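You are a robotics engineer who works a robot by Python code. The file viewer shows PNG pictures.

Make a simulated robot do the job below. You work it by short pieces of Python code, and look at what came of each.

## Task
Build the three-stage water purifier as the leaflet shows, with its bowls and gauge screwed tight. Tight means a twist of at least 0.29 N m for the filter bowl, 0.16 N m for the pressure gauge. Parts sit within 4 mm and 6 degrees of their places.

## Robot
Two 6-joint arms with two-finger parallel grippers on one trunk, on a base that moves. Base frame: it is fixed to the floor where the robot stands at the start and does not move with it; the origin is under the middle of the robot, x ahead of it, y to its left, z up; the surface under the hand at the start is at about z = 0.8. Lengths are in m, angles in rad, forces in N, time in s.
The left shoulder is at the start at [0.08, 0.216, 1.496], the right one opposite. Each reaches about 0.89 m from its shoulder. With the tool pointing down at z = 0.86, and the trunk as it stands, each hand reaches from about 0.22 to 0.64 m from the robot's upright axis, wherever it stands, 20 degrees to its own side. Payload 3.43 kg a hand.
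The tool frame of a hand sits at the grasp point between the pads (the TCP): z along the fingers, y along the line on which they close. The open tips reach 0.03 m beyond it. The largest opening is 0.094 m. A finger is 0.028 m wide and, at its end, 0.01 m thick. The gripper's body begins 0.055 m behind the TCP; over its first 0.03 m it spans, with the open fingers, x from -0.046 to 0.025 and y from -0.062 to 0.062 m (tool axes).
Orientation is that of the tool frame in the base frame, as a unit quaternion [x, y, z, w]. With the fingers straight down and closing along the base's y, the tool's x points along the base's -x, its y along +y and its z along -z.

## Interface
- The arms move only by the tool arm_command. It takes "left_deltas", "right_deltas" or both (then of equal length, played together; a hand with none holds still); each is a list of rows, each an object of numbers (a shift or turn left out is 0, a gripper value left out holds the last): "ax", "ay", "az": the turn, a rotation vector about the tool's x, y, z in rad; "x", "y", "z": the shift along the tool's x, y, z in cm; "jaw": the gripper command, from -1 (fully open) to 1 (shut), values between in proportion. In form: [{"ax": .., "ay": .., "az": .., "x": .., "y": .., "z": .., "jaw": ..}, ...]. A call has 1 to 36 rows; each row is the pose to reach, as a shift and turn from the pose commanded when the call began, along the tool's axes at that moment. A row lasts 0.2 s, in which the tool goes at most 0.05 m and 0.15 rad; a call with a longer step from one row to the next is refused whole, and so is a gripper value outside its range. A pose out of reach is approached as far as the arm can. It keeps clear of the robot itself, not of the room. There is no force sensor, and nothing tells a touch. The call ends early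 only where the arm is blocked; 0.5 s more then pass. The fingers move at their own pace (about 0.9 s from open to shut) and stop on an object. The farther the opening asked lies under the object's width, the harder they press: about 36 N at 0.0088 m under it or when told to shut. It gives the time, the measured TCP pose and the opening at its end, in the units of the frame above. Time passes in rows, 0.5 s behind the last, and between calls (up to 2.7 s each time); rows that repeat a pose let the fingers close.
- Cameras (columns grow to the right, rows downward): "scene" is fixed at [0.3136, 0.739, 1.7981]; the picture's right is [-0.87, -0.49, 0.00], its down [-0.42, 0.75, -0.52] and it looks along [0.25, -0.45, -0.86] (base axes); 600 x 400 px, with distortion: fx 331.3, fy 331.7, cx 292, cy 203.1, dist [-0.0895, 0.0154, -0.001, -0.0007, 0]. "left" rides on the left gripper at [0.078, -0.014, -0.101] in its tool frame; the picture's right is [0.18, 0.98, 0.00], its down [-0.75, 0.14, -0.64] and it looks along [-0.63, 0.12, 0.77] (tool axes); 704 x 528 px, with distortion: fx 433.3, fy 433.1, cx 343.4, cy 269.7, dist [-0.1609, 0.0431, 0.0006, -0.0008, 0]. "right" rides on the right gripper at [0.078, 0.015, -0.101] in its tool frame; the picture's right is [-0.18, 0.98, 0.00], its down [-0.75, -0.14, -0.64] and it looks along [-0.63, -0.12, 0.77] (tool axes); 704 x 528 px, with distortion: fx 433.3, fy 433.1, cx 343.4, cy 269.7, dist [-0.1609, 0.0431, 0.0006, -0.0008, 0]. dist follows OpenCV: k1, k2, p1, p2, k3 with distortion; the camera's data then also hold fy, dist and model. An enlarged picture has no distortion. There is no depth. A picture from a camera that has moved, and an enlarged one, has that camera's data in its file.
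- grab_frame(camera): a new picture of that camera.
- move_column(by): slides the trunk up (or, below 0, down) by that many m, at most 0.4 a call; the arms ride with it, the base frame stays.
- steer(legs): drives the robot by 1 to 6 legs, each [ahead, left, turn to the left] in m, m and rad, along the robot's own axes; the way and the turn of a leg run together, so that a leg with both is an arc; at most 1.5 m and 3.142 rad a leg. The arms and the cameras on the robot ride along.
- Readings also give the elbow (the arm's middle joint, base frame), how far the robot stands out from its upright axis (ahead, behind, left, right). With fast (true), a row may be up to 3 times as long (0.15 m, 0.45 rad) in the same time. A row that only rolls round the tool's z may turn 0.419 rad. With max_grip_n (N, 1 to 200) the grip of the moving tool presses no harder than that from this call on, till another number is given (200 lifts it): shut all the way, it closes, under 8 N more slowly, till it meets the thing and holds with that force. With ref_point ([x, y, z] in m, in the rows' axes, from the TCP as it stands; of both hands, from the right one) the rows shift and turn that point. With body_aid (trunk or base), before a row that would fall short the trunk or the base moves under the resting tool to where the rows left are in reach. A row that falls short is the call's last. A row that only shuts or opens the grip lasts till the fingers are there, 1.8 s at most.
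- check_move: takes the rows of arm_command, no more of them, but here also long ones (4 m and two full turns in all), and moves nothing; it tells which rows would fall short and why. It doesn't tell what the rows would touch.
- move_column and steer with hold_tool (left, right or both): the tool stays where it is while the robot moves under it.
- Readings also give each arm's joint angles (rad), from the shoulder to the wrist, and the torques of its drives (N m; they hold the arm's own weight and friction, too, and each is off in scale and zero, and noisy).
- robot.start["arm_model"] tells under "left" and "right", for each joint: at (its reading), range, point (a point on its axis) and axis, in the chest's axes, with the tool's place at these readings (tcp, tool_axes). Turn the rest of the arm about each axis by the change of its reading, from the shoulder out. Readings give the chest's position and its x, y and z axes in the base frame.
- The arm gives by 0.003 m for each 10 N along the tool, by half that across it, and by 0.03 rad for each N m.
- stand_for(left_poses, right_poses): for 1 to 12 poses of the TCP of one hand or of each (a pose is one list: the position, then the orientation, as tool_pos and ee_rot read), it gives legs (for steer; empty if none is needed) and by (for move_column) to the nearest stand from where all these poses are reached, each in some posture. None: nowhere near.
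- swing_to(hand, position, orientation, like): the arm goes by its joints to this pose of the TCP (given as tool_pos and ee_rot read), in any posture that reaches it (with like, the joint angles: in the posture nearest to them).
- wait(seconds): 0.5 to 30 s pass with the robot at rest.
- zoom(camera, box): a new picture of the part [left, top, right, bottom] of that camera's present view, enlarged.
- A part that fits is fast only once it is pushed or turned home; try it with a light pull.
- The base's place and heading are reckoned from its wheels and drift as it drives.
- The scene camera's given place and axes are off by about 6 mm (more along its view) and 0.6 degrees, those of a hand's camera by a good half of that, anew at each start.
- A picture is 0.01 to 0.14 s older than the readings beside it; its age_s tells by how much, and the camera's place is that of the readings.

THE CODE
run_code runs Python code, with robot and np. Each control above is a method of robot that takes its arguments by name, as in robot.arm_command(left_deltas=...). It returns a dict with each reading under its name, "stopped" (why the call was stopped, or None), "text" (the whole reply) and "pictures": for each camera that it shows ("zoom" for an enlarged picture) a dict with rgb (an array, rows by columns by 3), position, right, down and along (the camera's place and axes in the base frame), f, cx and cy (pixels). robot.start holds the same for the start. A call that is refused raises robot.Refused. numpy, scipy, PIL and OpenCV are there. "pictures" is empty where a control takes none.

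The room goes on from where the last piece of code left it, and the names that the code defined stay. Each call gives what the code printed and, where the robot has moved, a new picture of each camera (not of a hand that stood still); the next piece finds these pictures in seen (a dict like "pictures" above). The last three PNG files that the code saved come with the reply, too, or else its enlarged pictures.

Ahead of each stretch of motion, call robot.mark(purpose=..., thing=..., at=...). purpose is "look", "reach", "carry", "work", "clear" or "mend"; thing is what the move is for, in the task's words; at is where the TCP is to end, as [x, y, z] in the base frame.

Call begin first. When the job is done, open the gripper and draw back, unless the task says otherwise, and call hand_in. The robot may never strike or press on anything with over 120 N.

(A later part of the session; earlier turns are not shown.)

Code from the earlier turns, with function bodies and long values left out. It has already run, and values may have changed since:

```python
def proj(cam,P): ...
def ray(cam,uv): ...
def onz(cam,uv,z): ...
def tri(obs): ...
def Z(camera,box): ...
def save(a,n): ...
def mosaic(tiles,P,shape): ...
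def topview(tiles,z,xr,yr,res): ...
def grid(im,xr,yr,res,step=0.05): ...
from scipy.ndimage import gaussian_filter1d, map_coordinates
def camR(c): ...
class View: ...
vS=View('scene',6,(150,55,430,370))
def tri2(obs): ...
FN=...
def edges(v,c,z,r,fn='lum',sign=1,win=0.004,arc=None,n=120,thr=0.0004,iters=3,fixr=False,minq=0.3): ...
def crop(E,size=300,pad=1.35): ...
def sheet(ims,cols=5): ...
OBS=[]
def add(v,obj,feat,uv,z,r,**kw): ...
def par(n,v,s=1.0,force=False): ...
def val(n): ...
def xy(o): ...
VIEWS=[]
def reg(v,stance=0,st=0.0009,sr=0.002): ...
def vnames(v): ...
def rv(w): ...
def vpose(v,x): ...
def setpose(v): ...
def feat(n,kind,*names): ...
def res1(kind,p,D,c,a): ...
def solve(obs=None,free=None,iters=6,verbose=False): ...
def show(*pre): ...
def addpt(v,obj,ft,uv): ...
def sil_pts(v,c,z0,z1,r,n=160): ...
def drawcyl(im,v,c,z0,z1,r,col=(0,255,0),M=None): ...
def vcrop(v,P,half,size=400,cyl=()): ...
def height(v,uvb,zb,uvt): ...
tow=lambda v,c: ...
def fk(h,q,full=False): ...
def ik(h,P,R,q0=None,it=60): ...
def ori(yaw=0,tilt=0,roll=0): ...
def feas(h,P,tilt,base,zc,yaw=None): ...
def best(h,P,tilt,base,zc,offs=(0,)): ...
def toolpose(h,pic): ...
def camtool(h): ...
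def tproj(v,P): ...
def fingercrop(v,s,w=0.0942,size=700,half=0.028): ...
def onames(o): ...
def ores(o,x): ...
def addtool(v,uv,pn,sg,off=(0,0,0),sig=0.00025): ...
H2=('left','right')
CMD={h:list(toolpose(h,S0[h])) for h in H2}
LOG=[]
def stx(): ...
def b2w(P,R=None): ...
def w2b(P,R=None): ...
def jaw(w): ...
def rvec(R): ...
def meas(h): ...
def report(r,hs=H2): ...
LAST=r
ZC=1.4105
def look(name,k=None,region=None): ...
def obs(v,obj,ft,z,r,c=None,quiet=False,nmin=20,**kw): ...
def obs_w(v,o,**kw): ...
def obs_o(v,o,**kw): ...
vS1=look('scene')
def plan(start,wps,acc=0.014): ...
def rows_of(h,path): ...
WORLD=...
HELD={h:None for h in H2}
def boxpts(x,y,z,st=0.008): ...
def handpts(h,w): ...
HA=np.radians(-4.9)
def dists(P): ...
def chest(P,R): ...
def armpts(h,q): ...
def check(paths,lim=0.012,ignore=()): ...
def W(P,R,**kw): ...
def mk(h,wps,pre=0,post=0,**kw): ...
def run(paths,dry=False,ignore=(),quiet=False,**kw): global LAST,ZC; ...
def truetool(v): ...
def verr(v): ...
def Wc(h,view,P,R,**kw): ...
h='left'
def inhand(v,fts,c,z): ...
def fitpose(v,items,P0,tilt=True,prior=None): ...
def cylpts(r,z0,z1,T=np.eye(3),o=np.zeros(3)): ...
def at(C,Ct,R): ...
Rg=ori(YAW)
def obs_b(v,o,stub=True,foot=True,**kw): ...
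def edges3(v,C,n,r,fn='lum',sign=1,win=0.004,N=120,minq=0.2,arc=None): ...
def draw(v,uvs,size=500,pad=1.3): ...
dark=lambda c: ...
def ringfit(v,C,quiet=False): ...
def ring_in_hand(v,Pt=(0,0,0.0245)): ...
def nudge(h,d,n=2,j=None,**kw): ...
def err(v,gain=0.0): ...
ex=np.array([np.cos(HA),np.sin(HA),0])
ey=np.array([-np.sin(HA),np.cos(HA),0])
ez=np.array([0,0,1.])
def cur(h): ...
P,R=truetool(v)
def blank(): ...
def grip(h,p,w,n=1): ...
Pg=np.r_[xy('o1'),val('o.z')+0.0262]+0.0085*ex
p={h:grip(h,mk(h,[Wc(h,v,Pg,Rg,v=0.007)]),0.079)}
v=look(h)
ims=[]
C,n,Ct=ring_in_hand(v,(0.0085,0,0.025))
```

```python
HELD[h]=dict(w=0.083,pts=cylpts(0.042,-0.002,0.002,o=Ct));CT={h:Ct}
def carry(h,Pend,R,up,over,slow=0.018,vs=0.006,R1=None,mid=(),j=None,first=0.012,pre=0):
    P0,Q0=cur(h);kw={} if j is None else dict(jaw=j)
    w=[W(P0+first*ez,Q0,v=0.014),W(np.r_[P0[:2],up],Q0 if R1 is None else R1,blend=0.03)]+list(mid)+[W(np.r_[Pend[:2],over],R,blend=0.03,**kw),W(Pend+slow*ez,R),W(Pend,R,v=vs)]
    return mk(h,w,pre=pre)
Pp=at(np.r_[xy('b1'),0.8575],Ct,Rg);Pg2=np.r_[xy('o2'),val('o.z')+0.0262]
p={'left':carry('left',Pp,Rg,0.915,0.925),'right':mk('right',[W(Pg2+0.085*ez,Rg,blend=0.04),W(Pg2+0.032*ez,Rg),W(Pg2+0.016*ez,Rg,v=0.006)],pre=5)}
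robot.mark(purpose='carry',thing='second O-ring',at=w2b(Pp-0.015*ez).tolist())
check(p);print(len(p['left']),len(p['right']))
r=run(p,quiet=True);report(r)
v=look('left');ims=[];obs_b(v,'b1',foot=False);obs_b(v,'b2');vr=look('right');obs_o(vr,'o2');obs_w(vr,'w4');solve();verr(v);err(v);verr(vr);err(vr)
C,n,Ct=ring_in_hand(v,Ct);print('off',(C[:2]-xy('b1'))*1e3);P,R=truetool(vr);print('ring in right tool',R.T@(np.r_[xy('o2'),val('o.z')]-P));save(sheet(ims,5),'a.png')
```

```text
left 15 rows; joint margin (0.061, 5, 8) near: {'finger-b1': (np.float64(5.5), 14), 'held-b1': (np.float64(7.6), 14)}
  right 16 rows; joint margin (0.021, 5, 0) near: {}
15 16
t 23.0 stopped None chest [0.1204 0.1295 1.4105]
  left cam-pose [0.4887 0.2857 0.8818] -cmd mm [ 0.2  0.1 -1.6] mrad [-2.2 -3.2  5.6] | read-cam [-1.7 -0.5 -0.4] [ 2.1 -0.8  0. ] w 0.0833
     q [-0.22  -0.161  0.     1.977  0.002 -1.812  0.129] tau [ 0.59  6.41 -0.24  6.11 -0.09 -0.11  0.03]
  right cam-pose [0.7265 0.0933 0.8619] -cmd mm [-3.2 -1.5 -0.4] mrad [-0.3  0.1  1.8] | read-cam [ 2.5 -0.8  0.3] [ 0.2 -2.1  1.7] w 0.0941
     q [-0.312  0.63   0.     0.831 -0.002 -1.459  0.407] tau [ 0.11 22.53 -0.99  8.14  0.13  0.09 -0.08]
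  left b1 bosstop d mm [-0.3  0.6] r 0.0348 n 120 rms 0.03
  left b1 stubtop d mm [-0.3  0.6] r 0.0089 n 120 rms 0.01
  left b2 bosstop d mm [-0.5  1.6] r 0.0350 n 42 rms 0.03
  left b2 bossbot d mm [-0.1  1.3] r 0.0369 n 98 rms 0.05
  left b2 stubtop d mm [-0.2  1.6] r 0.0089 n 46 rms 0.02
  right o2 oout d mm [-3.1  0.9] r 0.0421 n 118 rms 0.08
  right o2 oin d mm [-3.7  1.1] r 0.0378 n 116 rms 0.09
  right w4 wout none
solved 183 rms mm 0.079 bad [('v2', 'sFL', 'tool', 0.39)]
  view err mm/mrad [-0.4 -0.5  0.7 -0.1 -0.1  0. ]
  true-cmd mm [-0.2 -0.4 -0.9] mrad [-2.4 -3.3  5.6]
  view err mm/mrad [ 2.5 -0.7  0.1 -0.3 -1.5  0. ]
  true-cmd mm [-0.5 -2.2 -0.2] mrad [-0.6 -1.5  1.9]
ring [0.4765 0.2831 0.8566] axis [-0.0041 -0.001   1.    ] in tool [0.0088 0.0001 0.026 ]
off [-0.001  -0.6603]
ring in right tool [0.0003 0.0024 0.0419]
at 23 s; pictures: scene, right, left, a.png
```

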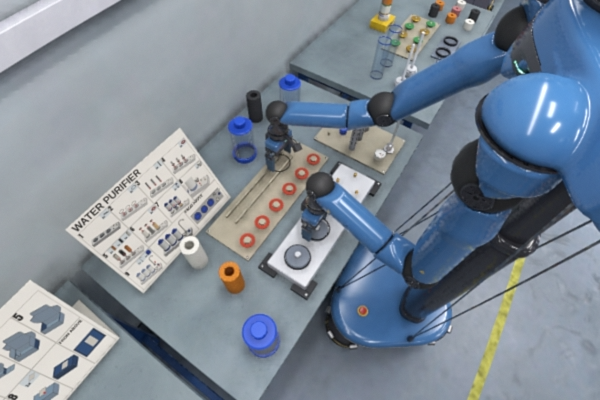

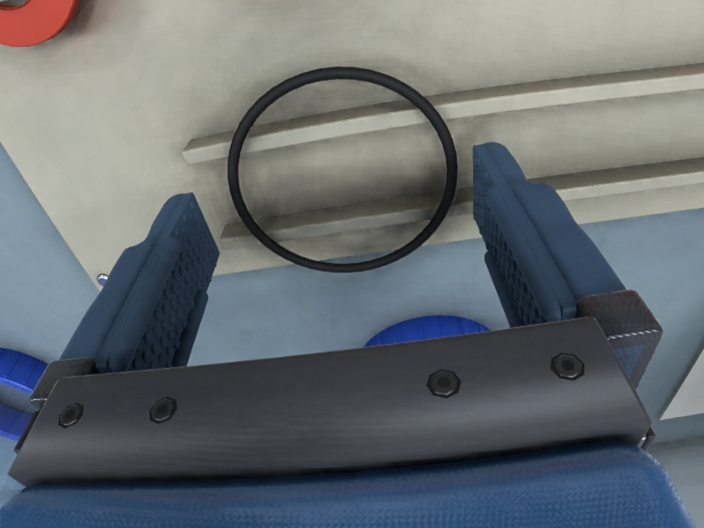

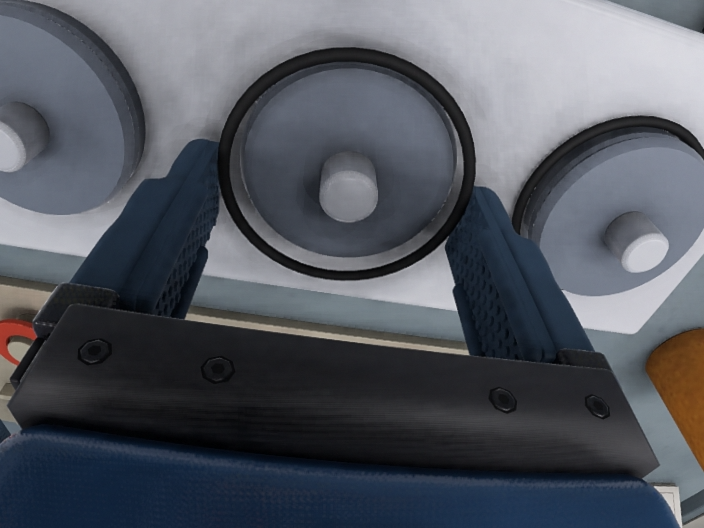

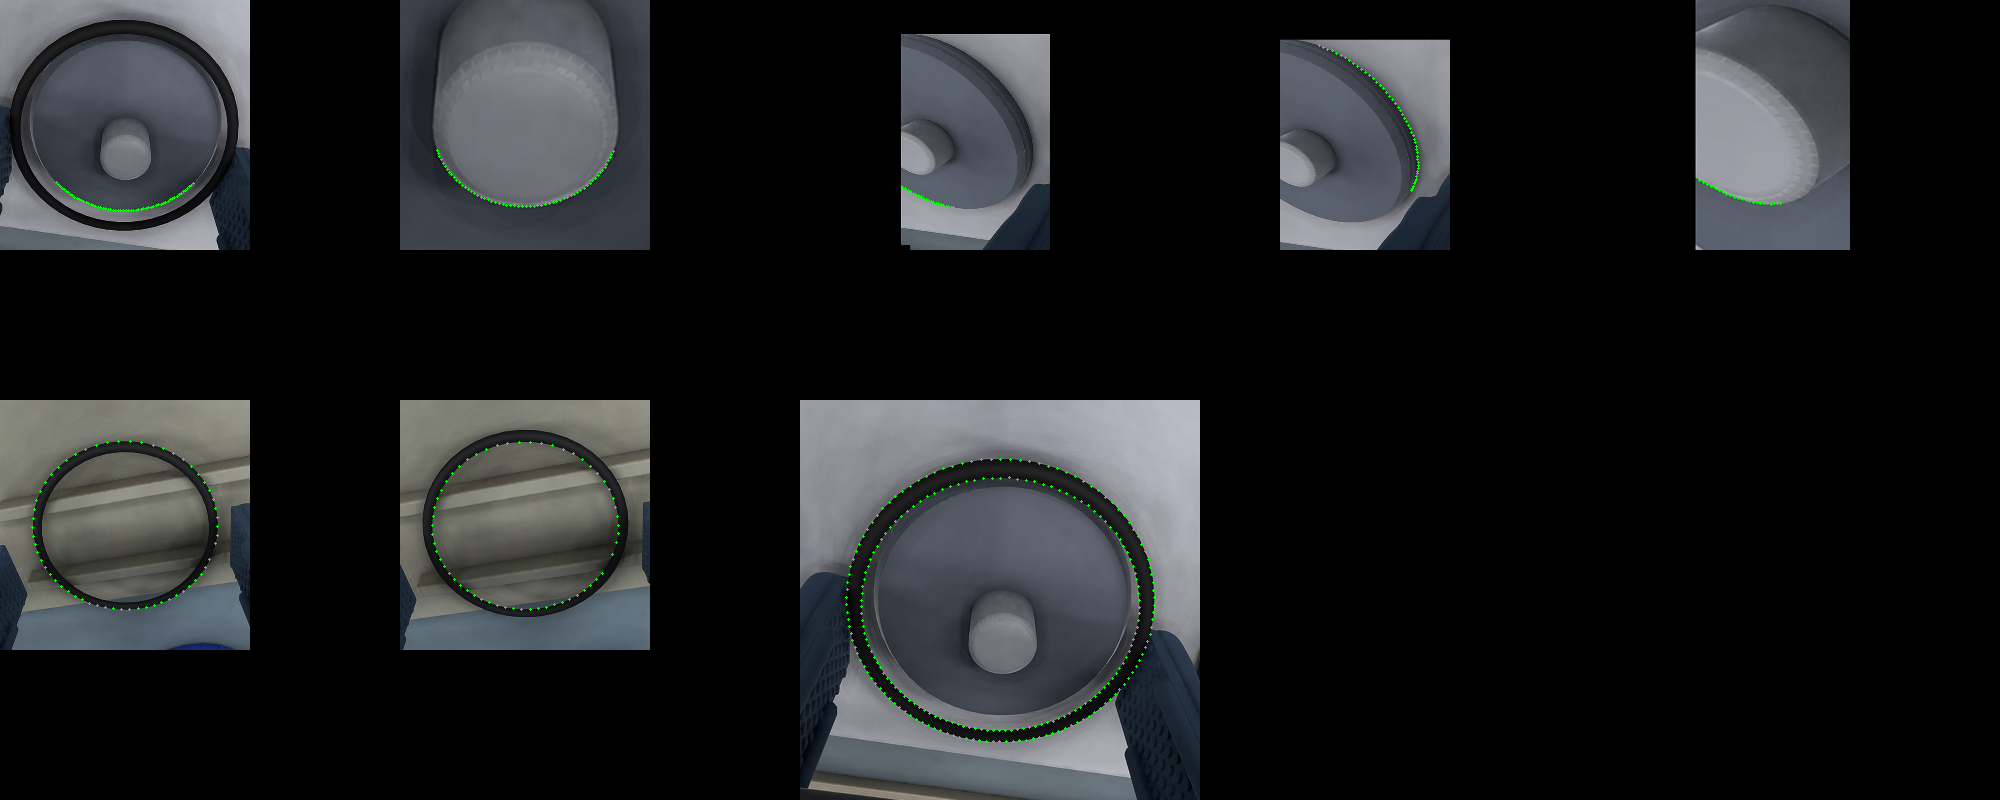

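```python
err(vr,0.8)
def Wp(h,view,P,R=None,**kw):
    """like Wc, but leaves the commanded orientation as it is"""
    Pm,Rm=w2b(*truetool(view));return dict(P=CMD[h][0]+w2b(P)-Pm,R=CMD[h][1],**kw)
def Wd(h,d,**kw): return dict(P=CMD[h][0]+rv([0,0,-stx()[2]])@np.asarray(d,float),R=CMD[h][1],**kw)
d=np.r_[xy('b1'),val('h.z')+0.0048]-C
Pg2=np.r_[xy('o2'),val('o.z')+0.0258]
p={'left':mk('left',[Wd('left',[d[0],d[1],-0.003],v=0.004,blend=0.002),Wd('left',d,v=0.005)]),'right':grip('right',mk('right',[Wp('right',vr,Pg2+0.009*ez,v=0.006,blend=0.004),Wp('right',vr,Pg2,v=0.006)]),0.079)}
r=run(p)
v=look('left');ims=[];obs_b(v,'b1',foot=False,quiet=True);obs_b(v,'b2',quiet=True);solve();err(v);ims=[]
C,n,Ct=ring_in_hand(v,Ct);print('off',(C-np.r_[xy('b1'),val('h.z')+0.0019])*1e3,'tips',truetool(v)[0][2]-0.03-val('h.z'))
vr=look('right');C2,n2,Ct2=ring_in_hand(vr,(0,0,0.025));save(sheet(ims,5),'a.png')
```

```text
true-cmd mm [-0.5 -2.2 -0.2] mrad [-0.6 -1.5  1.9]
  left 4 rows; joint margin (0.2, 5, 0) near: {'finger-b1': (np.float64(0.8), 1), 'held-b1': (np.float64(1.1), 2), 'finger-housing': (np.float64(3.7), 3), 'held-housing': (np.float64(5.8), 3)}
  right 4 rows; joint margin (0.376, 3, 2) near: {'finger-table': (np.float64(10.0), 2)}
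t 24.5 stopped None chest [0.1204 0.1293 1.4105]
  left cam-pose [0.4895 0.2851 0.8698] -cmd mm [ 1.  -1.2  0.1] mrad [-1.9 -4.4  5.4] | read-cam [-2.7  2.6  0.2] [3.7 0.3 2.2] w 0.0833
     q [-0.215 -0.164  0.     1.941  0.    -1.773  0.124] tau [ 0.97  5.3  -0.33  6.2  -0.23 -0.03 -0.1 ]
  right cam-pose [0.729  0.0953 0.8457] -cmd mm [-0.3 -0.2 -0.4] mrad [-0.8  1.2 -0.2] | read-cam [-0.3  0.7 -0.5] [-0.7  0.1  2.3] w 0.0834
     q [-0.319  0.663  0.     0.717 -0.002 -1.381  0.414] tau [ 0.2  23.42 -0.41  7.73  0.1  -0.03 -0.09]
  left b2 stubtop none
solved 189 rms mm 0.121 bad [('v2', 'sFL', 'tool', 0.39), ('v17', 'b1', 'bosstop', 0.91)]
  true-cmd mm [ 0.7  0.4 -1.1] mrad [-10.1   4.1   4.6]
ring [0.4771 0.2845 0.843 ] axis [0.0132 0.0076 0.9999] in tool [0.0089 0.     0.0257]
off [0.643  0.8055 2.9579] tips 0.0005313970969340609
ring [0.7242 0.092  0.8206] axis [-0.0026 -0.0164  0.9999] in tool [ 0.0012 -0.0003  0.0251]
at 24 s; pictures: scene, right, left, a.png
```

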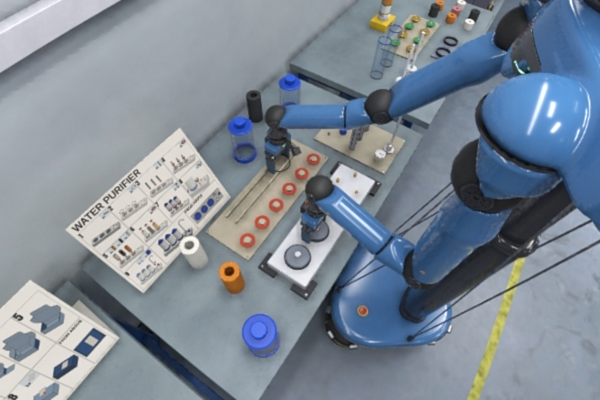

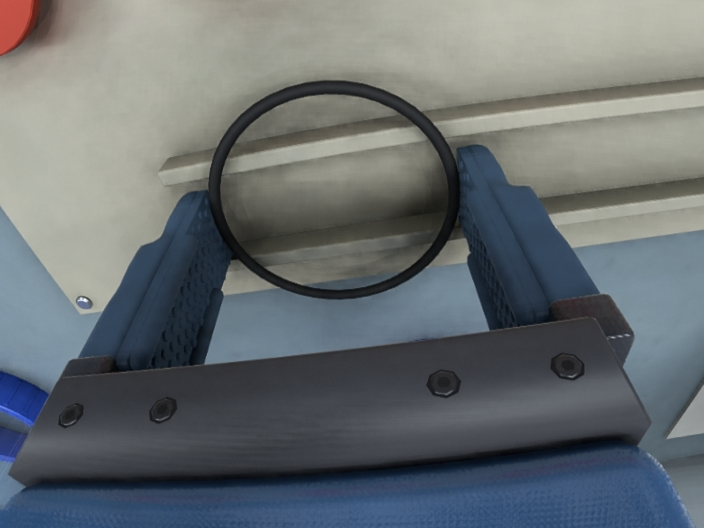

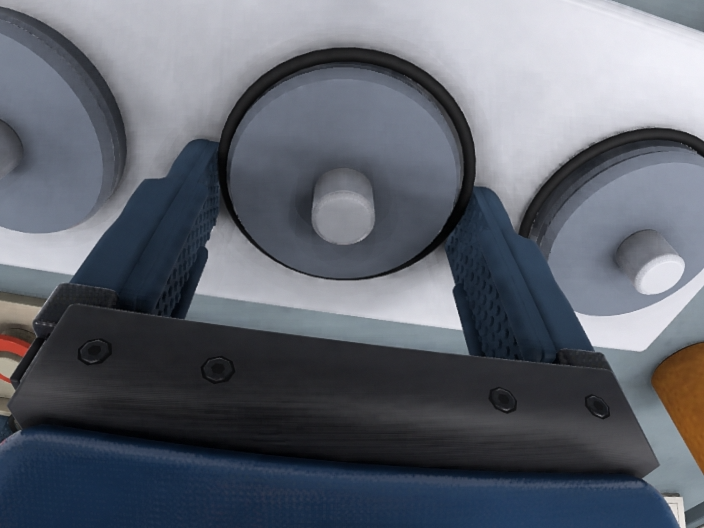

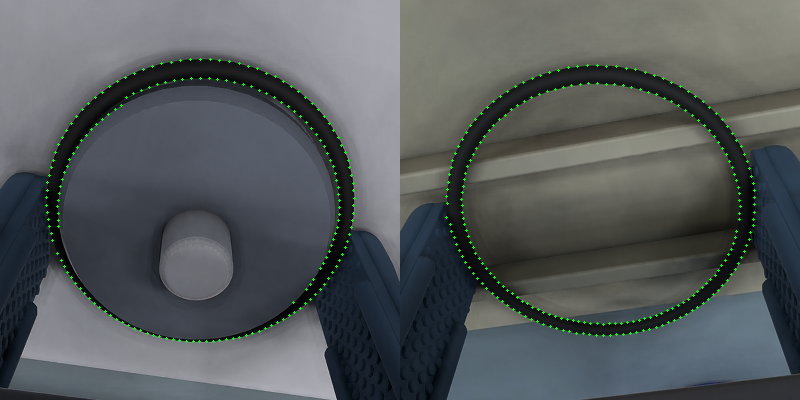

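```python
OBS[:]=[o for o in OBS if not(o['v'].id=='v17' and o['feat']=='bosstop')]
robot.mark(purpose='clear',thing='second O-ring',at=w2b([0.30,0.57,0.93]).tolist())
r=run({'left':[(CMD['left'][0],CMD['left'][1],-1.0)]},quiet=True);HELD['left']=None
HELD['right']=dict(w=0.083,pts=cylpts(0.042,-0.002,0.002,o=Ct2))
Pp=at(np.r_[xy('b2'),0.858],Ct2,Rg);P0=cur('left')[0]
p={'left':mk('left',[W(P0+0.012*ez,Rg,v=0.012),W(P0+0.055*ez,Rg,blend=0.025),W([0.33,0.47,0.925],Rg,blend=0.08),W([0.29,0.57,0.925],Rg)]),'right':carry('right',Pp,Rg,0.915,0.925,pre=1)}
robot.mark(purpose='carry',thing='third O-ring',at=w2b(Pp-0.015*ez).tolist())
r=run(p);h='right'
v=look(h);ims=[];obs_b(v,'b2',foot=False);obs_b(v,'b1',foot=False);solve();verr(v);err(v)
C,n,Ct=ring_in_hand(v,Ct2);print('off',(C[:2]-xy('b2'))*1e3);save(sheet(ims,5),'a.png');save(v.im,'b.png')
```

```text
left 16 rows; joint margin (0.064, 5, 3) near: {'finger-b1': (np.float64(6.2), 0)}
  right 16 rows; joint margin (0.08, 5, 10) near: {'finger-table': (np.float64(10.0), 0), 'finger-b2': (np.float64(5.1), 15), 'held-b2': (np.float64(8.1), 15)}
t 27.4 stopped None chest [0.1208 0.1302 1.4107]
  left cam-pose [0.3792 0.4175 0.9233] -cmd mm [  86.5 -154.8   -1.7] mrad [-0.2 -3.4  4.1] | read-cam [-0.5 -0.  -0.1] [0.1 1.4 1.7] w 0.094
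     q [ 0.367 -0.436  0.     2.321  0.002 -1.883 -0.457] tau [-0.12  0.97  0.29  6.06 -0.23 -0.04 -0.01]
  right cam-pose [0.577  0.1405 0.924 ] -cmd mm [105.3 -36.3  40.9] mrad [-2.6  3.   0.5] | read-cam [1.2 0.3 0.6] [ 0.6 -0.9  1.3] w 0.0834
     q [-0.531  0.244  0.     1.641 -0.002 -1.887  0.625] tau [ 0.19 16.03 -0.54  8.54  0.13  0.03 -0.17]
  right b2 bosstop none
  right b2 stubtop none
  right b1 bosstop none
  right b1 stubtop none
solved 189 rms mm 0.078 bad [('v2', 'sFL', 'tool', 0.39)]
  view err mm/mrad [0. 0. 0. 0. 0. 0.]
  true-cmd mm [105.3 -36.3  40.9] mrad [-2.6  3.   0.5]
ring [0.5723 0.1374 0.8989] axis [ 0.001  -0.0148  0.9999] in tool [ 0.0012 -0.0002  0.0251]
off [105.2289 -36.5051]
at 27 s; pictures: scene, right, left, a.png, b.png
```

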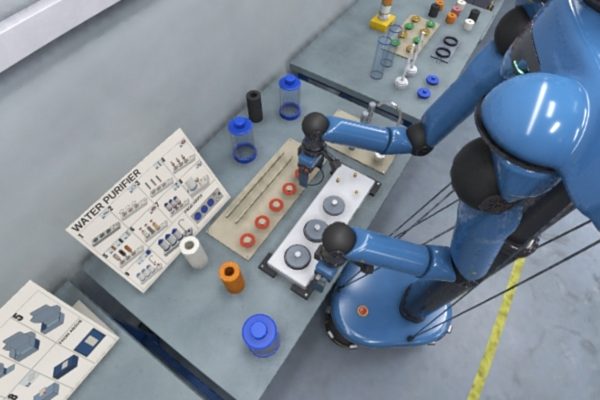

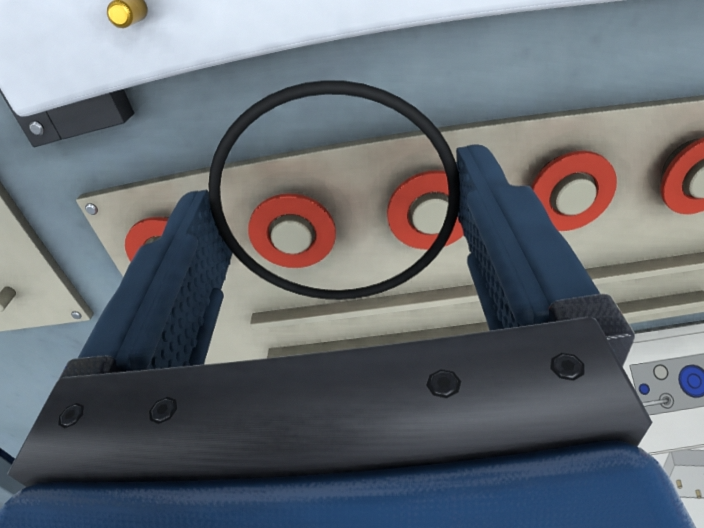

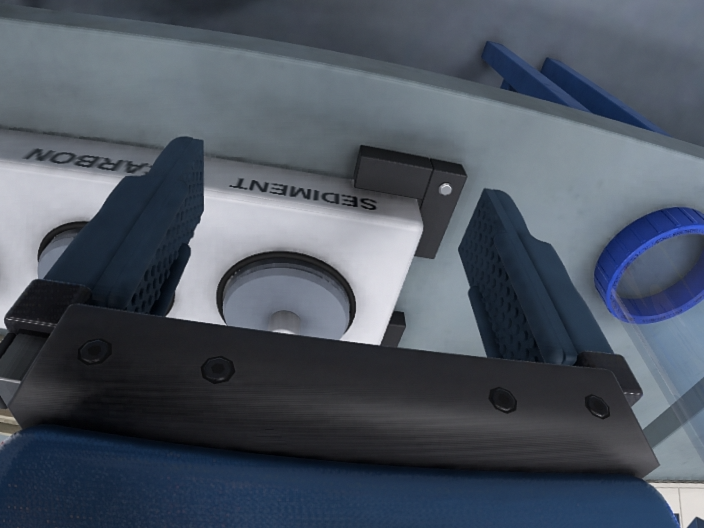

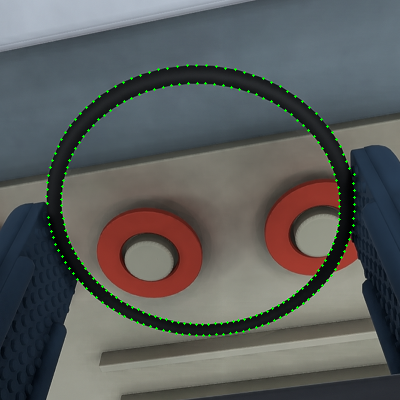

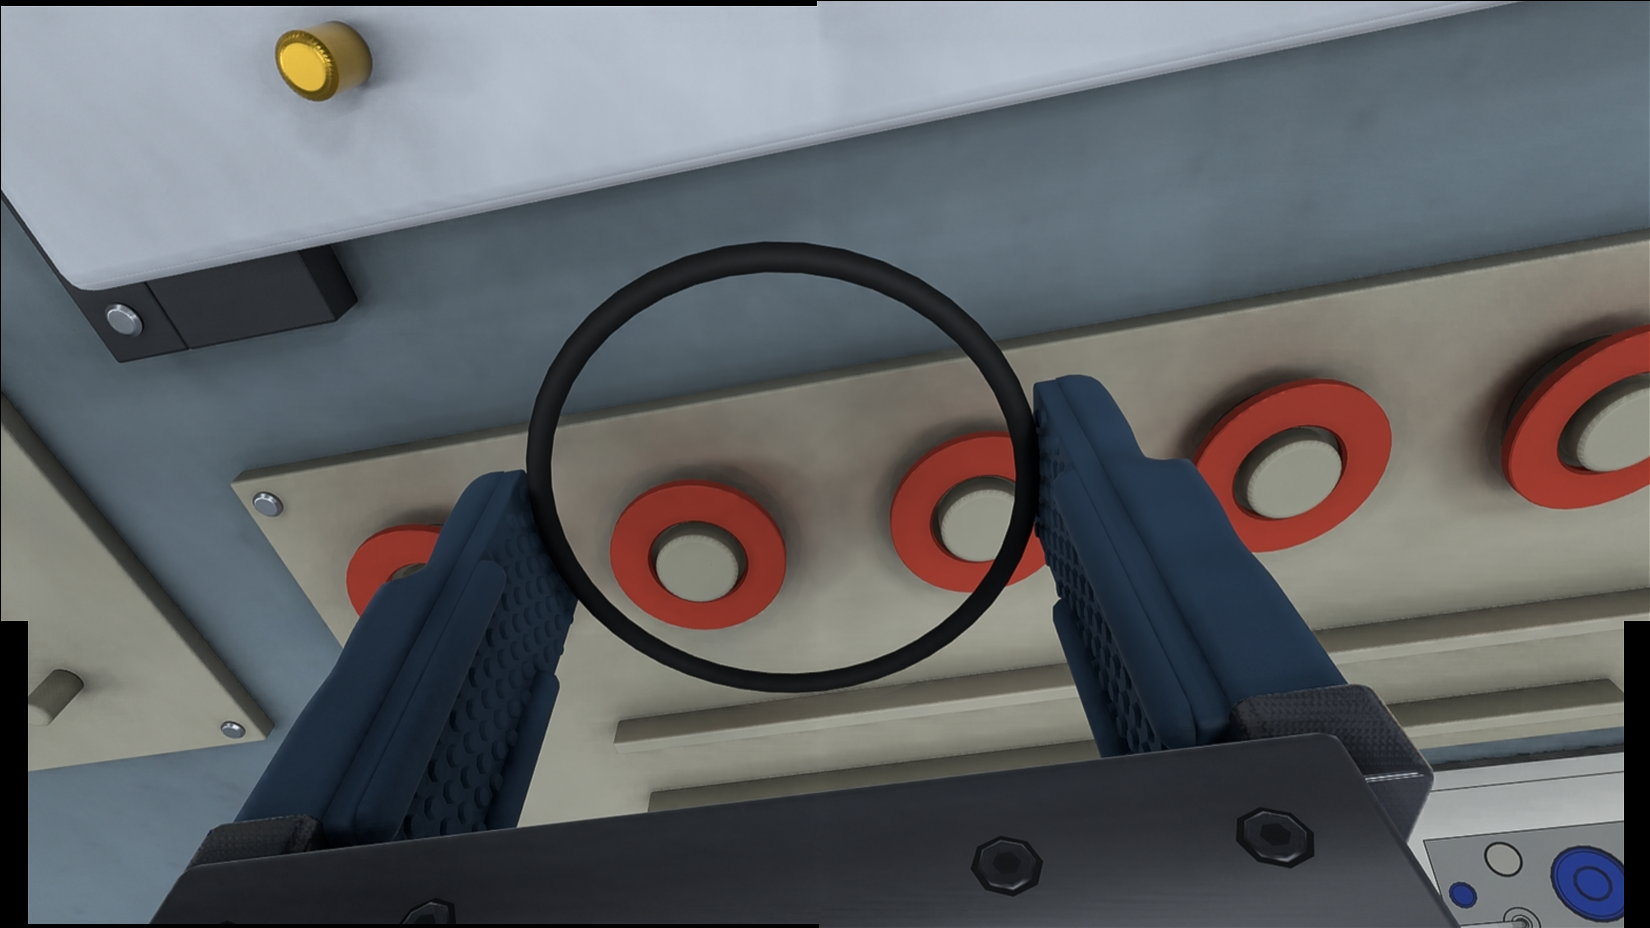

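```python
print(LOG[-1]);print([k for k in LAST.keys()])
for h in H2:
    P,R=meas(h);print(h,[round(float(np.linalg.norm(x[0]-P))*1e3,1) for x in p[h]])
```

```text
t: 27.4
left_tool_pos: [0.3787, 0.4175, 0.9232]
left_ee_rot: [0.039, 0.999, 0.0, 0.001]
left_gripper_width: 0.094
left_joint angles: [0.367, -0.436, 0.0, 2.321, 0.002, -1.883, -0.457]
left_joint torques: [-0.12, 0.97, 0.29, 6.06, -0.23, -0.04, -0.01]
left_elbow: [0.0865, 0.3025, 1.0659]
left hand out of reach, approached as far as the arm can: row 8 (row 8: the arm would meet the robot's body; short by 0.026 m and 0.0 rad)
right_tool_pos: [0.5782, 0.1408, 0.9246]
right_ee_rot: [0.041, 0.999, -0.001, -0.001]
right_gripper_width: 0.0834
right_joint angles: [-0.531, 0.244, 0.0, 1.641, -0.002, -1.887, 0.625]
right_joint torques: [0.19, 16.03, -0.54, 8.54, 0.13, 0.03, -0.17]
right_elbow: [0.3072, -0.0208, 1.0689]
left joints allow a turn about the tool's z of: [2.443, -3.316]
right joints allow a turn about the tool's z of: [2.269, -3.491]
trunk travel left (down, up): [-0.742, 0.098]
robot x, y, heading: [0.1218, 0.13, 0.007]
stands out: [0.51, 0.41, 0.379, 0.378]
chest position: [0.1208, 0.1302, 1.4107]
chest axes: [[0.9999, 0.0122, -0.0009], [-0.0122, 0.9999, 0.0], [0.0009, 0.0, 1.0]]
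['stopped', 'text', 't', 'left_tool_pos', 'left_ee_rot', 'left_gripper_width', 'left_joint angles', 'left_joint torques', 'left_elbow', 'left hand out of reach, approached as far as the arm can', 'right_tool_pos', 'right_ee_rot', 'right_gripper_width', 'right_joint angles', 'right_joint torques', 'right_elbow', "left joints allow a turn about the tool's z of", "right joints allow a turn about the tool's z of", 'trunk travel left (down, up)', 'robot x, y, heading', 'stands out', 'chest position', 'chest axes', 'pictures']
left [176.7, 173.6, 167.1, 132.0, 92.9, 53.7, 14.6, 24.8, 63.9, 102.3, 133.8, 156.8, 171.3, 177.4]
right [176.9, 173.0, 166.7, 156.5, 119.8, 79.4, 39.0, 4.6, 42.4, 78.4, 105.2, 112.5, 114.0, 115.4, 117.0, 118.7]
at 27 s; pictures: none, as the robot has not moved
```

```python
CMD['right']=[p['right'][7][0].copy(),p['right'][7][1].copy()]
CMD['left']=[(meas('left')[0]+np.array(LAST['left_tool_pos']))/2,p['left'][7][1].copy()]
_run=run
def run(paths,dry=False,**kw):
    n=max(len(p) for p in paths.values())
    if n<=36:
        args={h+'_deltas':rows_of(h,list(p)+[p[-1]]*(n-len(p))) for h,p in paths.items()}
        t=robot.check_move(**args)['text']
        if 'every row is in reach' not in t or dry:
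            check(paths);print('check_move:',t[:700])
            if dry:return
            raise RuntimeError('path not in reach; nothing moved')
    else: raise RuntimeError('too long: %d rows'%n)
    r=_run(paths,**kw)
    if any('out of reach' in k for k in r):print('SHORT',r['text'])
    return r
h='right';v=VIEWS[-1];ims=[]
for o in('w4','w3','w2','w1'):obs_w(v,o)
p={h:mk(h,[W(np.r_[Pp[:2],0.922],Rg,blend=0.03),W(Pp+0.018*ez,Rg),W(Pp,Rg,v=0.006)])}
r=run(p)
v=look(h);obs_b(v,'b2',foot=False);obs_b(v,'b1',foot=False);solve();verr(v);err(v)
C,n,Ct=ring_in_hand(v,Ct2);print('off',(C[:2]-xy('b2'))*1e3);save(sheet(ims,5),'a.png')
```

```text
right w4 wout d mm [-2.  -0.4] r 0.0256 n 83 rms 0.20
  right w3 wout d mm [-2.  -0.5] r 0.0256 n 74 rms 0.18
  right w2 wout d mm [-1.8 -1.8] r 0.0257 n 64 rms 0.20
  right w1 wout d mm [-3.4 -0.9] r 0.0271 n 51 rms 0.20
  right 9 rows; joint margin (0.087, 5, 3) near: {'finger-b2': (np.float64(5.1), 8), 'held-b2': (np.float64(8.1), 8)}
t 29.7 stopped None chest [0.1205 0.1302 1.4099]
  right cam-pose [0.4699 0.1757 0.8832] -cmd mm [-1.8 -1.2  0. ] mrad [0.2 0.2 2.7] | read-cam [ 1.1  0.1 -0.4] [-2.2 -0.1 -0.6] w 0.0834
     q [-0.759  0.052  0.     1.751 -0.002 -1.805  0.853] tau [ 0.13 12.09 -0.73  7.83  0.14  0.12 -0.12]
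  right b2 bosstop d mm [-1.  0.] r 0.0352 n 120 rms 0.03
  right b2 stubtop d mm [-1.  0.] r 0.0091 n 120 rms 0.01
  right b1 bosstop d mm [-0.9  0.7] r 0.0353 n 69 rms 0.03
  right b1 stubtop d mm [-0.7  0.8] r 0.0090 n 120 rms 0.05
solved 201 rms mm 0.077 bad [('v2', 'sFL', 'tool', 0.39)]
  view err mm/mrad [ 1.1  0.  -0.7 -0.8 -0.1  0.3]
  true-cmd mm [-0.6 -1.2 -0.6] mrad [-0.6  0.1  2.9]
ring [0.4667 0.1729 0.8574] axis [-0.0031 -0.0171  0.9998] in tool [ 0.0012 -0.0003  0.0251]
off [-0.226  -1.2249]
at 30 s; pictures: scene, right, a.png
```

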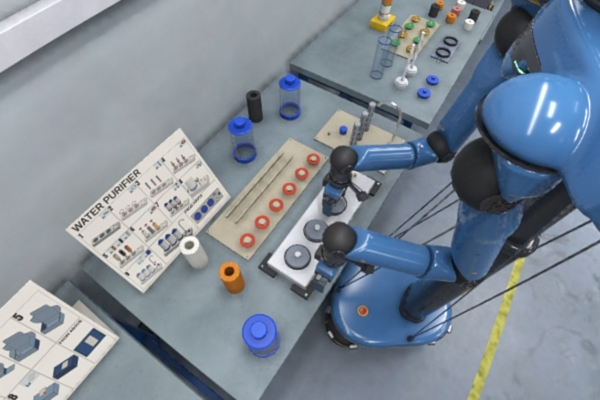

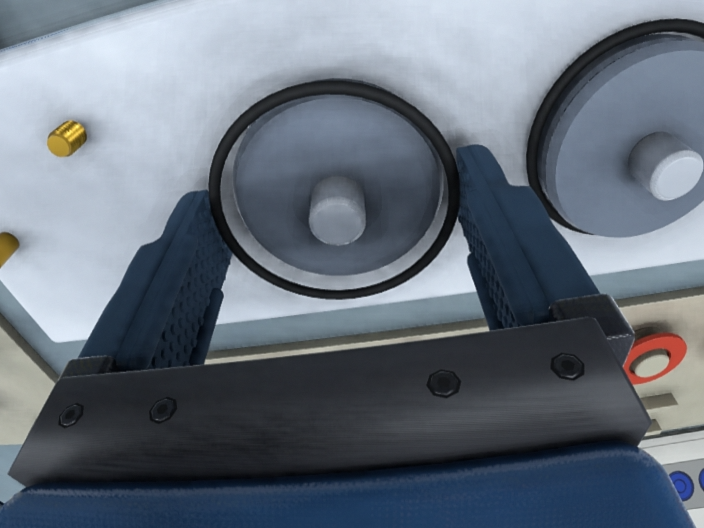

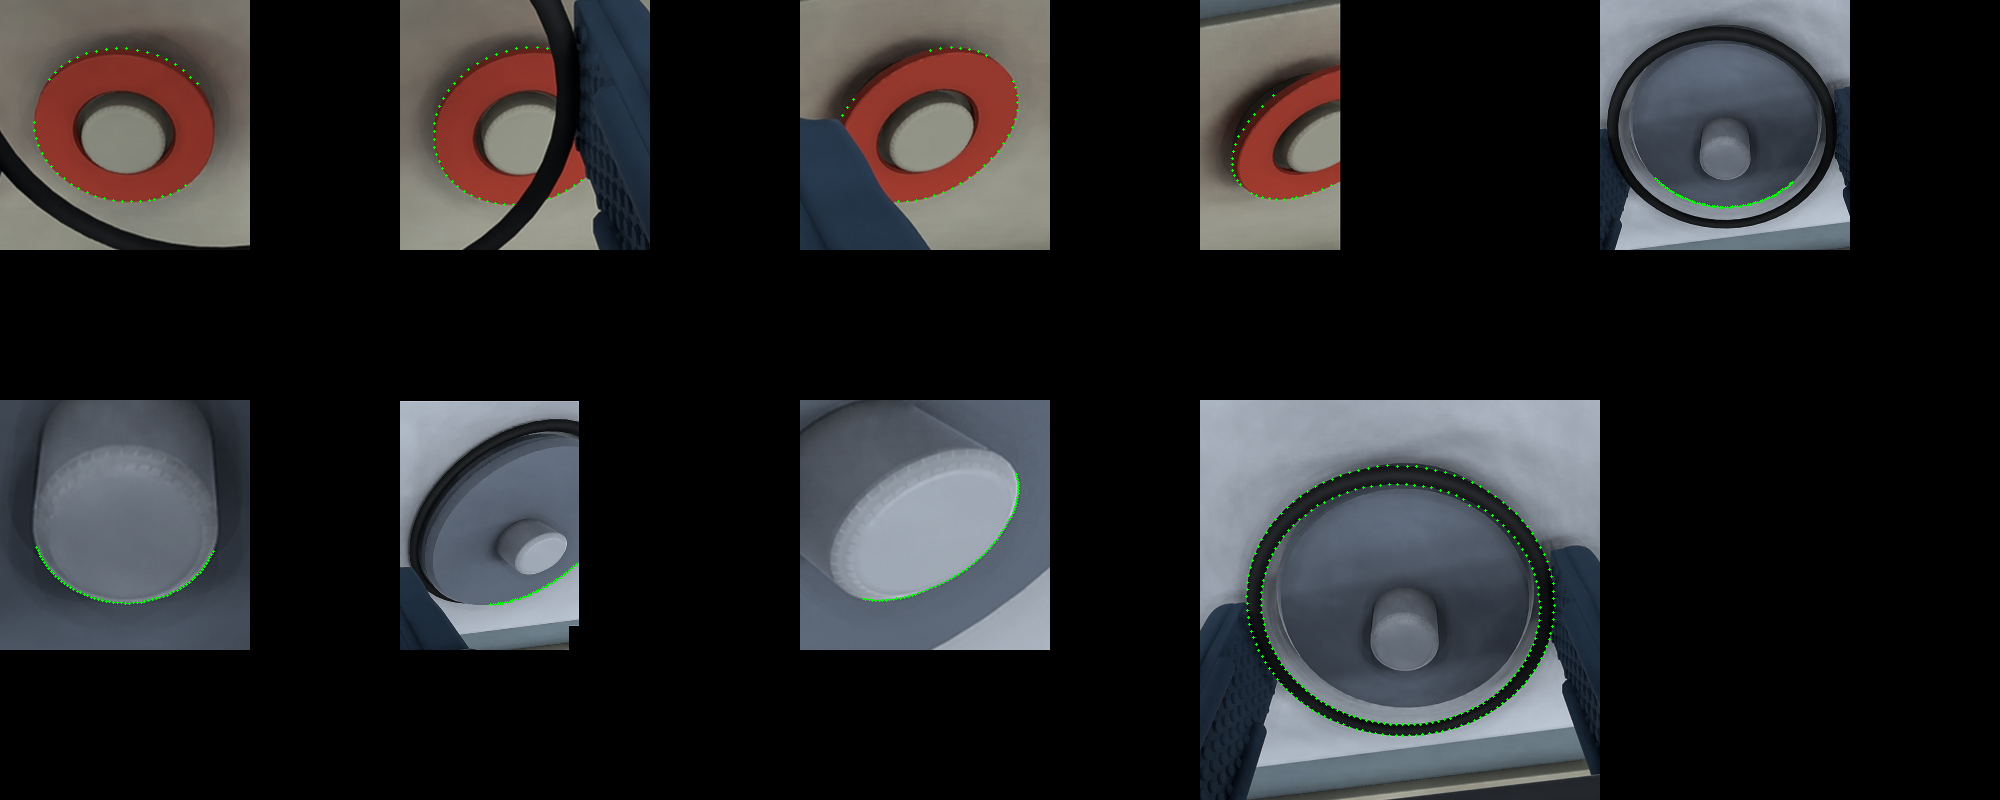

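```python
vB2=v
d=np.r_[xy('b2'),val('h.z')+0.0058]-C;d[1]*=0.85
r=run({h:mk(h,[Wd(h,[d[0],d[1],-0.003],v=0.004,blend=0.002),Wd(h,d,v=0.005)])})
v=look(h);ims=[];obs_b(v,'b1',foot=False,quiet=True);obs(v,'b2','stubtop',val('stub.z'),val('stub.r'),sign=1,arc=(180+tow(v,xy('b2')),75),win=0.003);solve();err(v);ims=[]
C,n,Ct=ring_in_hand(v,Ct);print('off',(C-np.r_[xy('b2'),val('h.z')+0.0019])*1e3,'tips',truetool(v)[0][2]-0.03-val('h.z'));save(sheet(ims,5),'a.png')
# tap outline, for clearance
save(vS.im[270:680,1380:1640].repeat(3,0).repeat(3,1),'b.png')
```

```text
right 4 rows; joint margin (0.213, 5, 0) near: {'finger-b2': (np.float64(-0.8), 1), 'held-b2': (np.float64(-0.1), 2), 'finger-housing': (np.float64(3.6), 3), 'held-housing': (np.float64(6.5), 3)}
t 30.9 stopped None chest [0.1206 0.1302 1.4099]
  right cam-pose [0.471  0.1789 0.8708] -cmd mm [-0.9  0.9  1.2] mrad [-2.4  0.5  3.1] | read-cam [ 0.9 -0.4  0.9] [ 0.5  1.6 -1.1] w 0.0834
     q [-0.761  0.056  0.     1.712  0.    -1.77   0.855] tau [-0.02 11.35 -0.66  8.78  0.03  0.29 -0.05]
  right b2 stubtop d mm [-1.3  1.4] r 0.0090 n 120 rms 0.01
solved 207 rms mm 0.077 bad [('v2', 'sFL', 'tool', 0.37)]
  true-cmd mm [ 0.  -0.2  1.4] mrad [-2.3 -0.1  2.8]
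ring [0.4684 0.1747 0.8474] axis [-0.0041  0.0311  0.9995] in tool [ 0.0005 -0.0004  0.0237]
off [1.3998 0.4261 7.4782] tips 0.00303072613281008
at 31 s; pictures: scene, right, a.png, b.png
```

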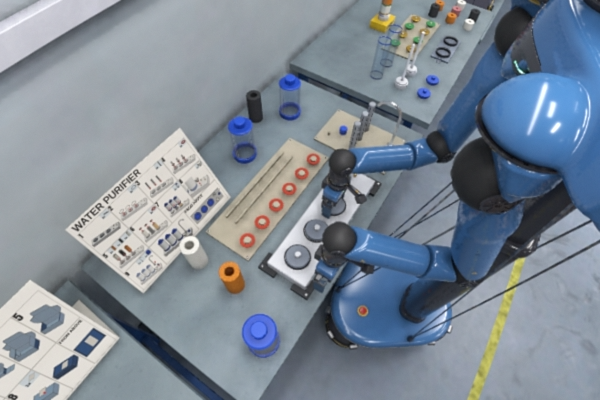

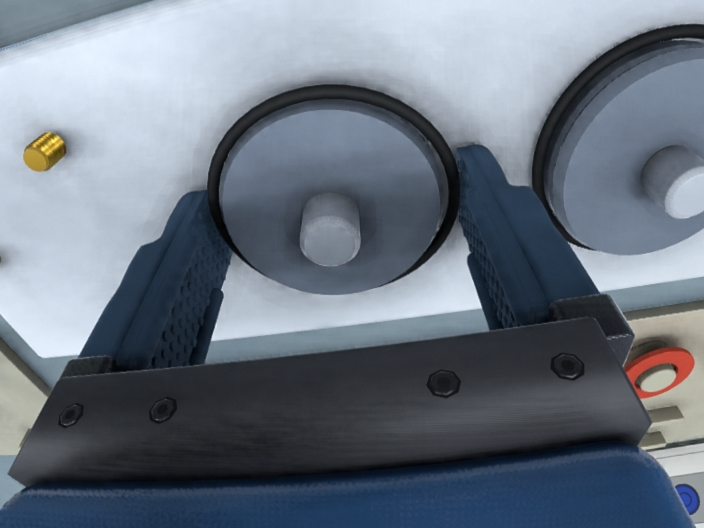

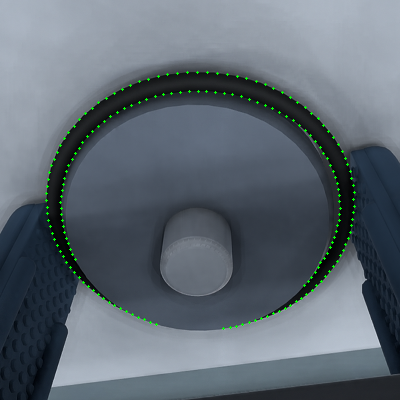

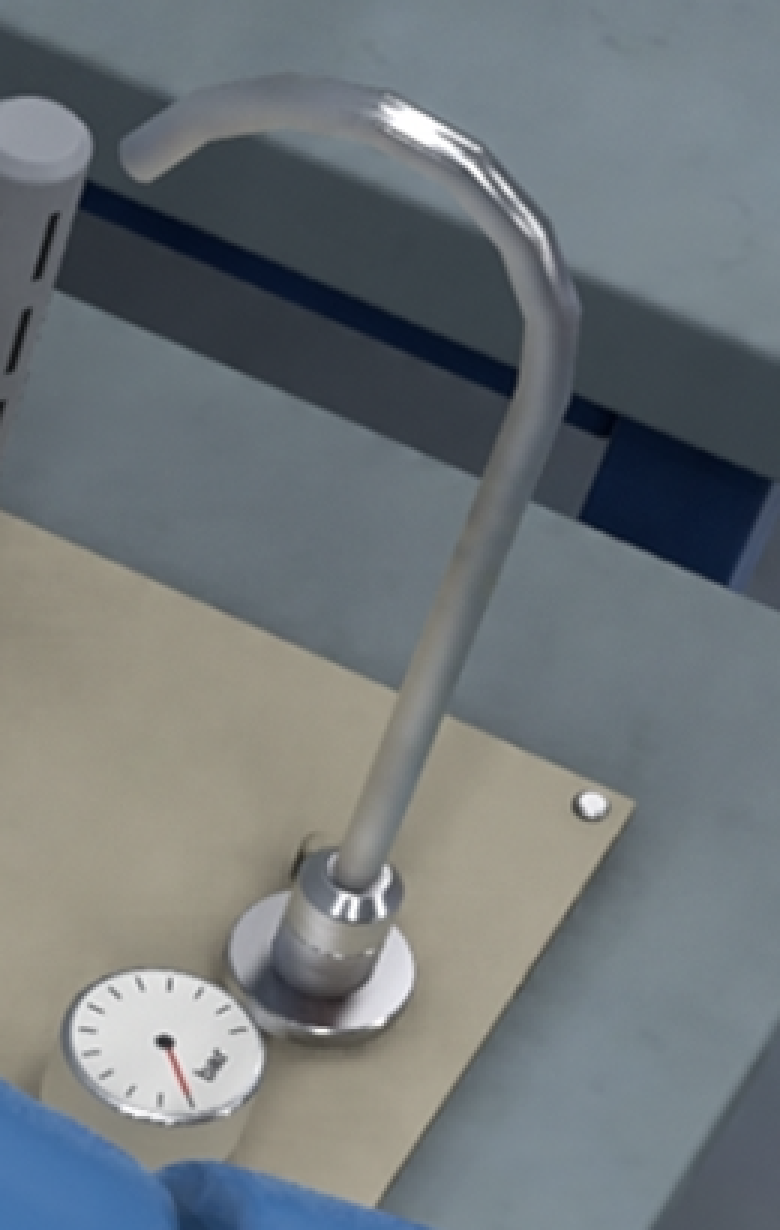

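```python
robot.mark(purpose='clear',thing='third O-ring',at=(CMD[h][0]+[0,0,0.098]).tolist())
r=run({h:[(CMD[h][0],CMD[h][1],-1.0)]},quiet=True);HELD[h]=None
v=look(h);ims=[];obs_b(v,'b1',foot=False,quiet=True);obs_b(v,'b2',foot=False,quiet=True);solve();ims=[]
def seated(v,b):
    e=edges(v,xy(b),val('h.z')+0.0019,0.042,fn=dark,sign=-1,arc=(tow(v,xy(b)),100),win=0.004);ims.append(crop(e,300));print(b,'O-ring as if flat: off',np.round((e['c']-xy(b))*1e3,1),'r %.4f n %d rms %.2f'%(e['r'],e['n'],e['rms']*1e3))
seated(v,'b2');seated(v,'b1');save(sheet(ims),'a.png')
tp=np.array([(320,975),(353,880),(545,390),(550,300),(500,200),(400,120),(280,98),(200,120),(135,165)])/3+[1380,270]
for z in(0.806,0.812):
    b=vS.onz(tp[0],z);print(b)
b=vS.onz(tp[0],0.812)
for uv in tp[1:]:
    d=vS.R@vS.dirs(uv);t=((b-vS.p)@ey)/(d@ey);P=vS.p+t*d;print(np.round((P-b)@ex,4),np.round(P[2],4))
```

```text
solved 213 rms mm 0.076 bad [('v2', 'sFL', 'tool', 0.36)]
b2 O-ring as if flat: off [0.1 0.6] r 0.0418 n 120 rms 0.04
b1 O-ring as if flat: off [-0.4 -0.2] r 0.0413 n 66 rms 0.04
[ 0.3921 -0.1809  0.806 ]
[ 0.3916 -0.1753  0.812 ]
0.0009 0.8418
0.001 0.9806
0.0062 1.0005
0.0214 1.017
0.0438 1.0247
0.0664 1.0185
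0.0797 1.0065
0.0892 0.9905
at 32 s; pictures: scene, right, a.png
```

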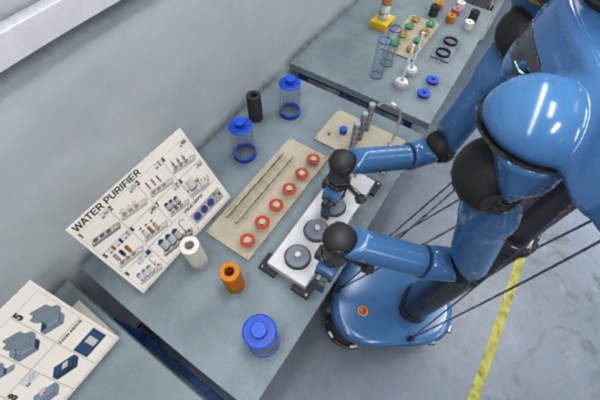

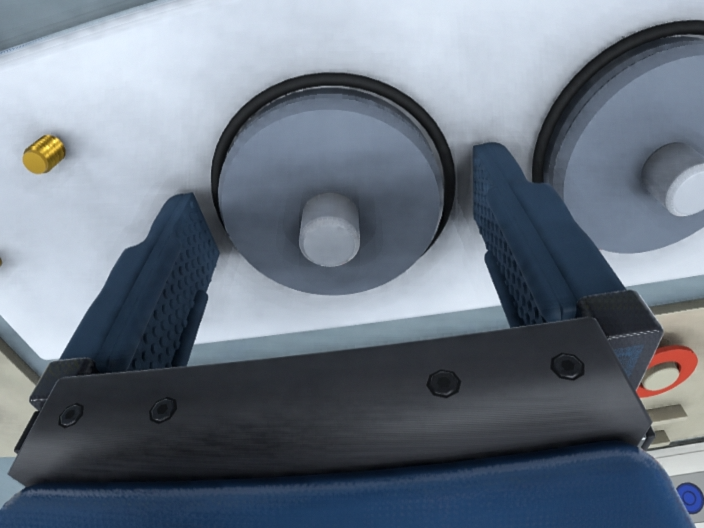

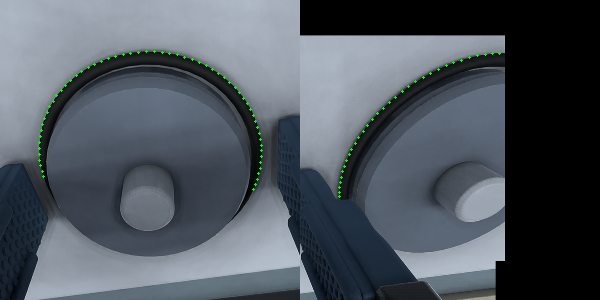

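```python
def column(by,**kw):
    global LAST,ZC
    r=robot.move_column(by=by,**kw);LAST=r;dz=by if abs(r['chest position'][2]-ZC-by)<0.002 else r['chest position'][2]-ZC
    for h in H2:
        if kw.get('hold_tool') not in(h,'both'):CMD[h][0]=CMD[h][0]+[0,0,dz]
    ZC+=dz;print('column',dz,r['stopped'],r['trunk travel left (down, up)']);return r
r=column(0.097);report(r)
del WORLD['tapArch'];TAP=np.array([0.3916,-0.1753,0]);WORLD['tap']=(TAP[0],TAP[1],0.006,0.8,0.985);WORLD['tapfoot']=(TAP[0],TAP[1],0.021,0.8,0.845)
for i,a in enumerate(np.radians(np.linspace(10,165,16))):
    P=TAP+ex*(0.046-0.046*np.cos(a))+ez*(0.978+0.046*np.sin(a));WORLD['arch%d'%i]=(P[0],P[1],0.005,P[2]-0.005,P[2]+0.005)
for b in('b0','b1','b2'):WORLD[b]=(*xy(b),0.037,0.8,0.8515);WORLD['stub'+b[1]]=(*xy(b),0.009,0.8,0.868)
ims=[];par('brd.z',0.806,0.0015);par('t.z',0.941,0.01);par('t.r',0.012,0.002);par('t.rt',0.0105,0.002);feat('tbot','circ','brd.z','t.r');feat('ttop','circ','t.z','t.rt');feat('tside','cyl','brd.z','t.z','t.r')
def sides(v,c,z0,z1,r,fn='lum',win=0.003,N=30,axis=(0,0,1.),zref=None):
    """edge points on the two side outlines of a cylinder"""
    out=[];axis=np.asarray(axis,float);C0=np.r_[c[:2],z0 if zref is None else zref]
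    Cs=C0+np.outer(np.linspace(z0,z1,N)-C0[2],axis/axis[2]);d=Cs-v.p;s=np.cross(d,axis);s/=np.linalg.norm(s,axis=1)[:,None]
    px=np.linalg.norm(d,axis=1).mean()/v.f;ds=np.arange(-win-4*px,win+4*px,px/3)
    for sg in(-1,1):
        uv=v.proj(Cs[:,None]+sg*s[:,None]*(r+ds)[None,:,None]);col=v.samp(uv)
        g=np.linalg.norm(gaussian_filter1d(col,3,axis=1,order=1),axis=-1) if fn=='rgb' else abs(gaussian_filter1d((FN[fn] if isinstance(fn,str) else fn)(col),3,axis=1,order=1))
        g[:,abs(ds)>win]=0;i=g.argmax(1);o=ds[i];t=np.arange(N);ok=(col.sum(-1)>0).all(1)&(abs(o)<win-px);best=np.zeros(N,bool)
        for a in range(N):
            for b in range(a+3,N):
                if ok[a] and ok[b]:
                    inl=ok&(abs(o-(o[a]+(o[b]-o[a])*(t-a)/(b-a)))<max(0.0002,0.7*px))
                    if inl.sum()>best.sum():best=inl
        out.append(uv[t,i][best] if best.sum()>=N*0.4 else np.zeros((0,2)))
    return out
def obs_side(v,o,ft,z0,z1,r,c=None,**kw):
    c=xy(o) if c is None else c;S=sides(v,c,z0,z1,r,**kw);print('  sides',o,[len(s) for s in S]);uv=np.vstack(S)
    if len(uv):OBS.append(dict(v=v,obj=o,feat=ft,uv=uv,c=np.array(c[:2]),z=(z0+z1)/2));ims.append(draw(v,[uv],250))
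for o,c in(('t0',(0.5214,-0.118)),('t1',(0.5165,-0.1775)),('t2',(0.511,-0.2375))):
    c=np.array(c);t=tow(vS,c)
    obs(vS,o,'ttop',0.9415,0.0105,c=c,sign=1,win=0.004,fn='lum')
    obs(vS1,o,'tbot',0.806,0.012,c=c,sign=-1,arc=(t,70) if o=='t0' else (t+35,40),win=0.004,fn=lambda c:c[...,0]-c[...,2])
save(sheet(ims,6),'a.png')
```

```text
column 0.097 None [-0.839, 0.001]
t 33.4 stopped None chest [0.1212 0.1299 1.5059]
  left cam-pose [0.3804 0.4175 1.021 ] -cmd mm [ 1.4 -0.   0.8] mrad [-1.6 -2.9  6.4] | read-cam [-2.6  0.2 -0.5] [ 3.6  0.8 -0.6] w 0.094
     q [ 0.365 -0.436  0.     2.323  0.002 -1.885 -0.454] tau [ 1.18  1.48  0.25  6.31 -0.06 -0.23  0.03]
  right cam-pose [0.4713 0.1779 0.9683] -cmd mm [-0.6 -0.1  1.7] mrad [-2.6  0.6 -5.9] | read-cam [-0.6 -0.8 -1.1] [ 0.7  1.4 -0.1] w 0.094
     q [-0.761  0.058  0.     1.71   0.    -1.77   0.864] tau [ 0.04 12.34 -0.58  8.41  0.18 -0.04 -0.12]
  scene t0 ttop d mm [0.3 1.9] r 0.0123 n 71 rms 0.21
  scene t0 tbot d mm [0.7 1.2] r 0.0124 n 120 rms 0.14
  scene t1 ttop d mm [0.3 1.5] r 0.0124 n 97 rms 0.17
  scene t1 tbot d mm [0.5 0.9] r 0.0123 n 120 rms 0.21
  scene t2 ttop d mm [0.9 1.8] r 0.0125 n 110 rms 0.16
  scene t2 tbot d mm [1.6 0.5] r 0.0130 n 120 rms 0.15
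at 33 s; pictures: scene, right, left, a.png
```

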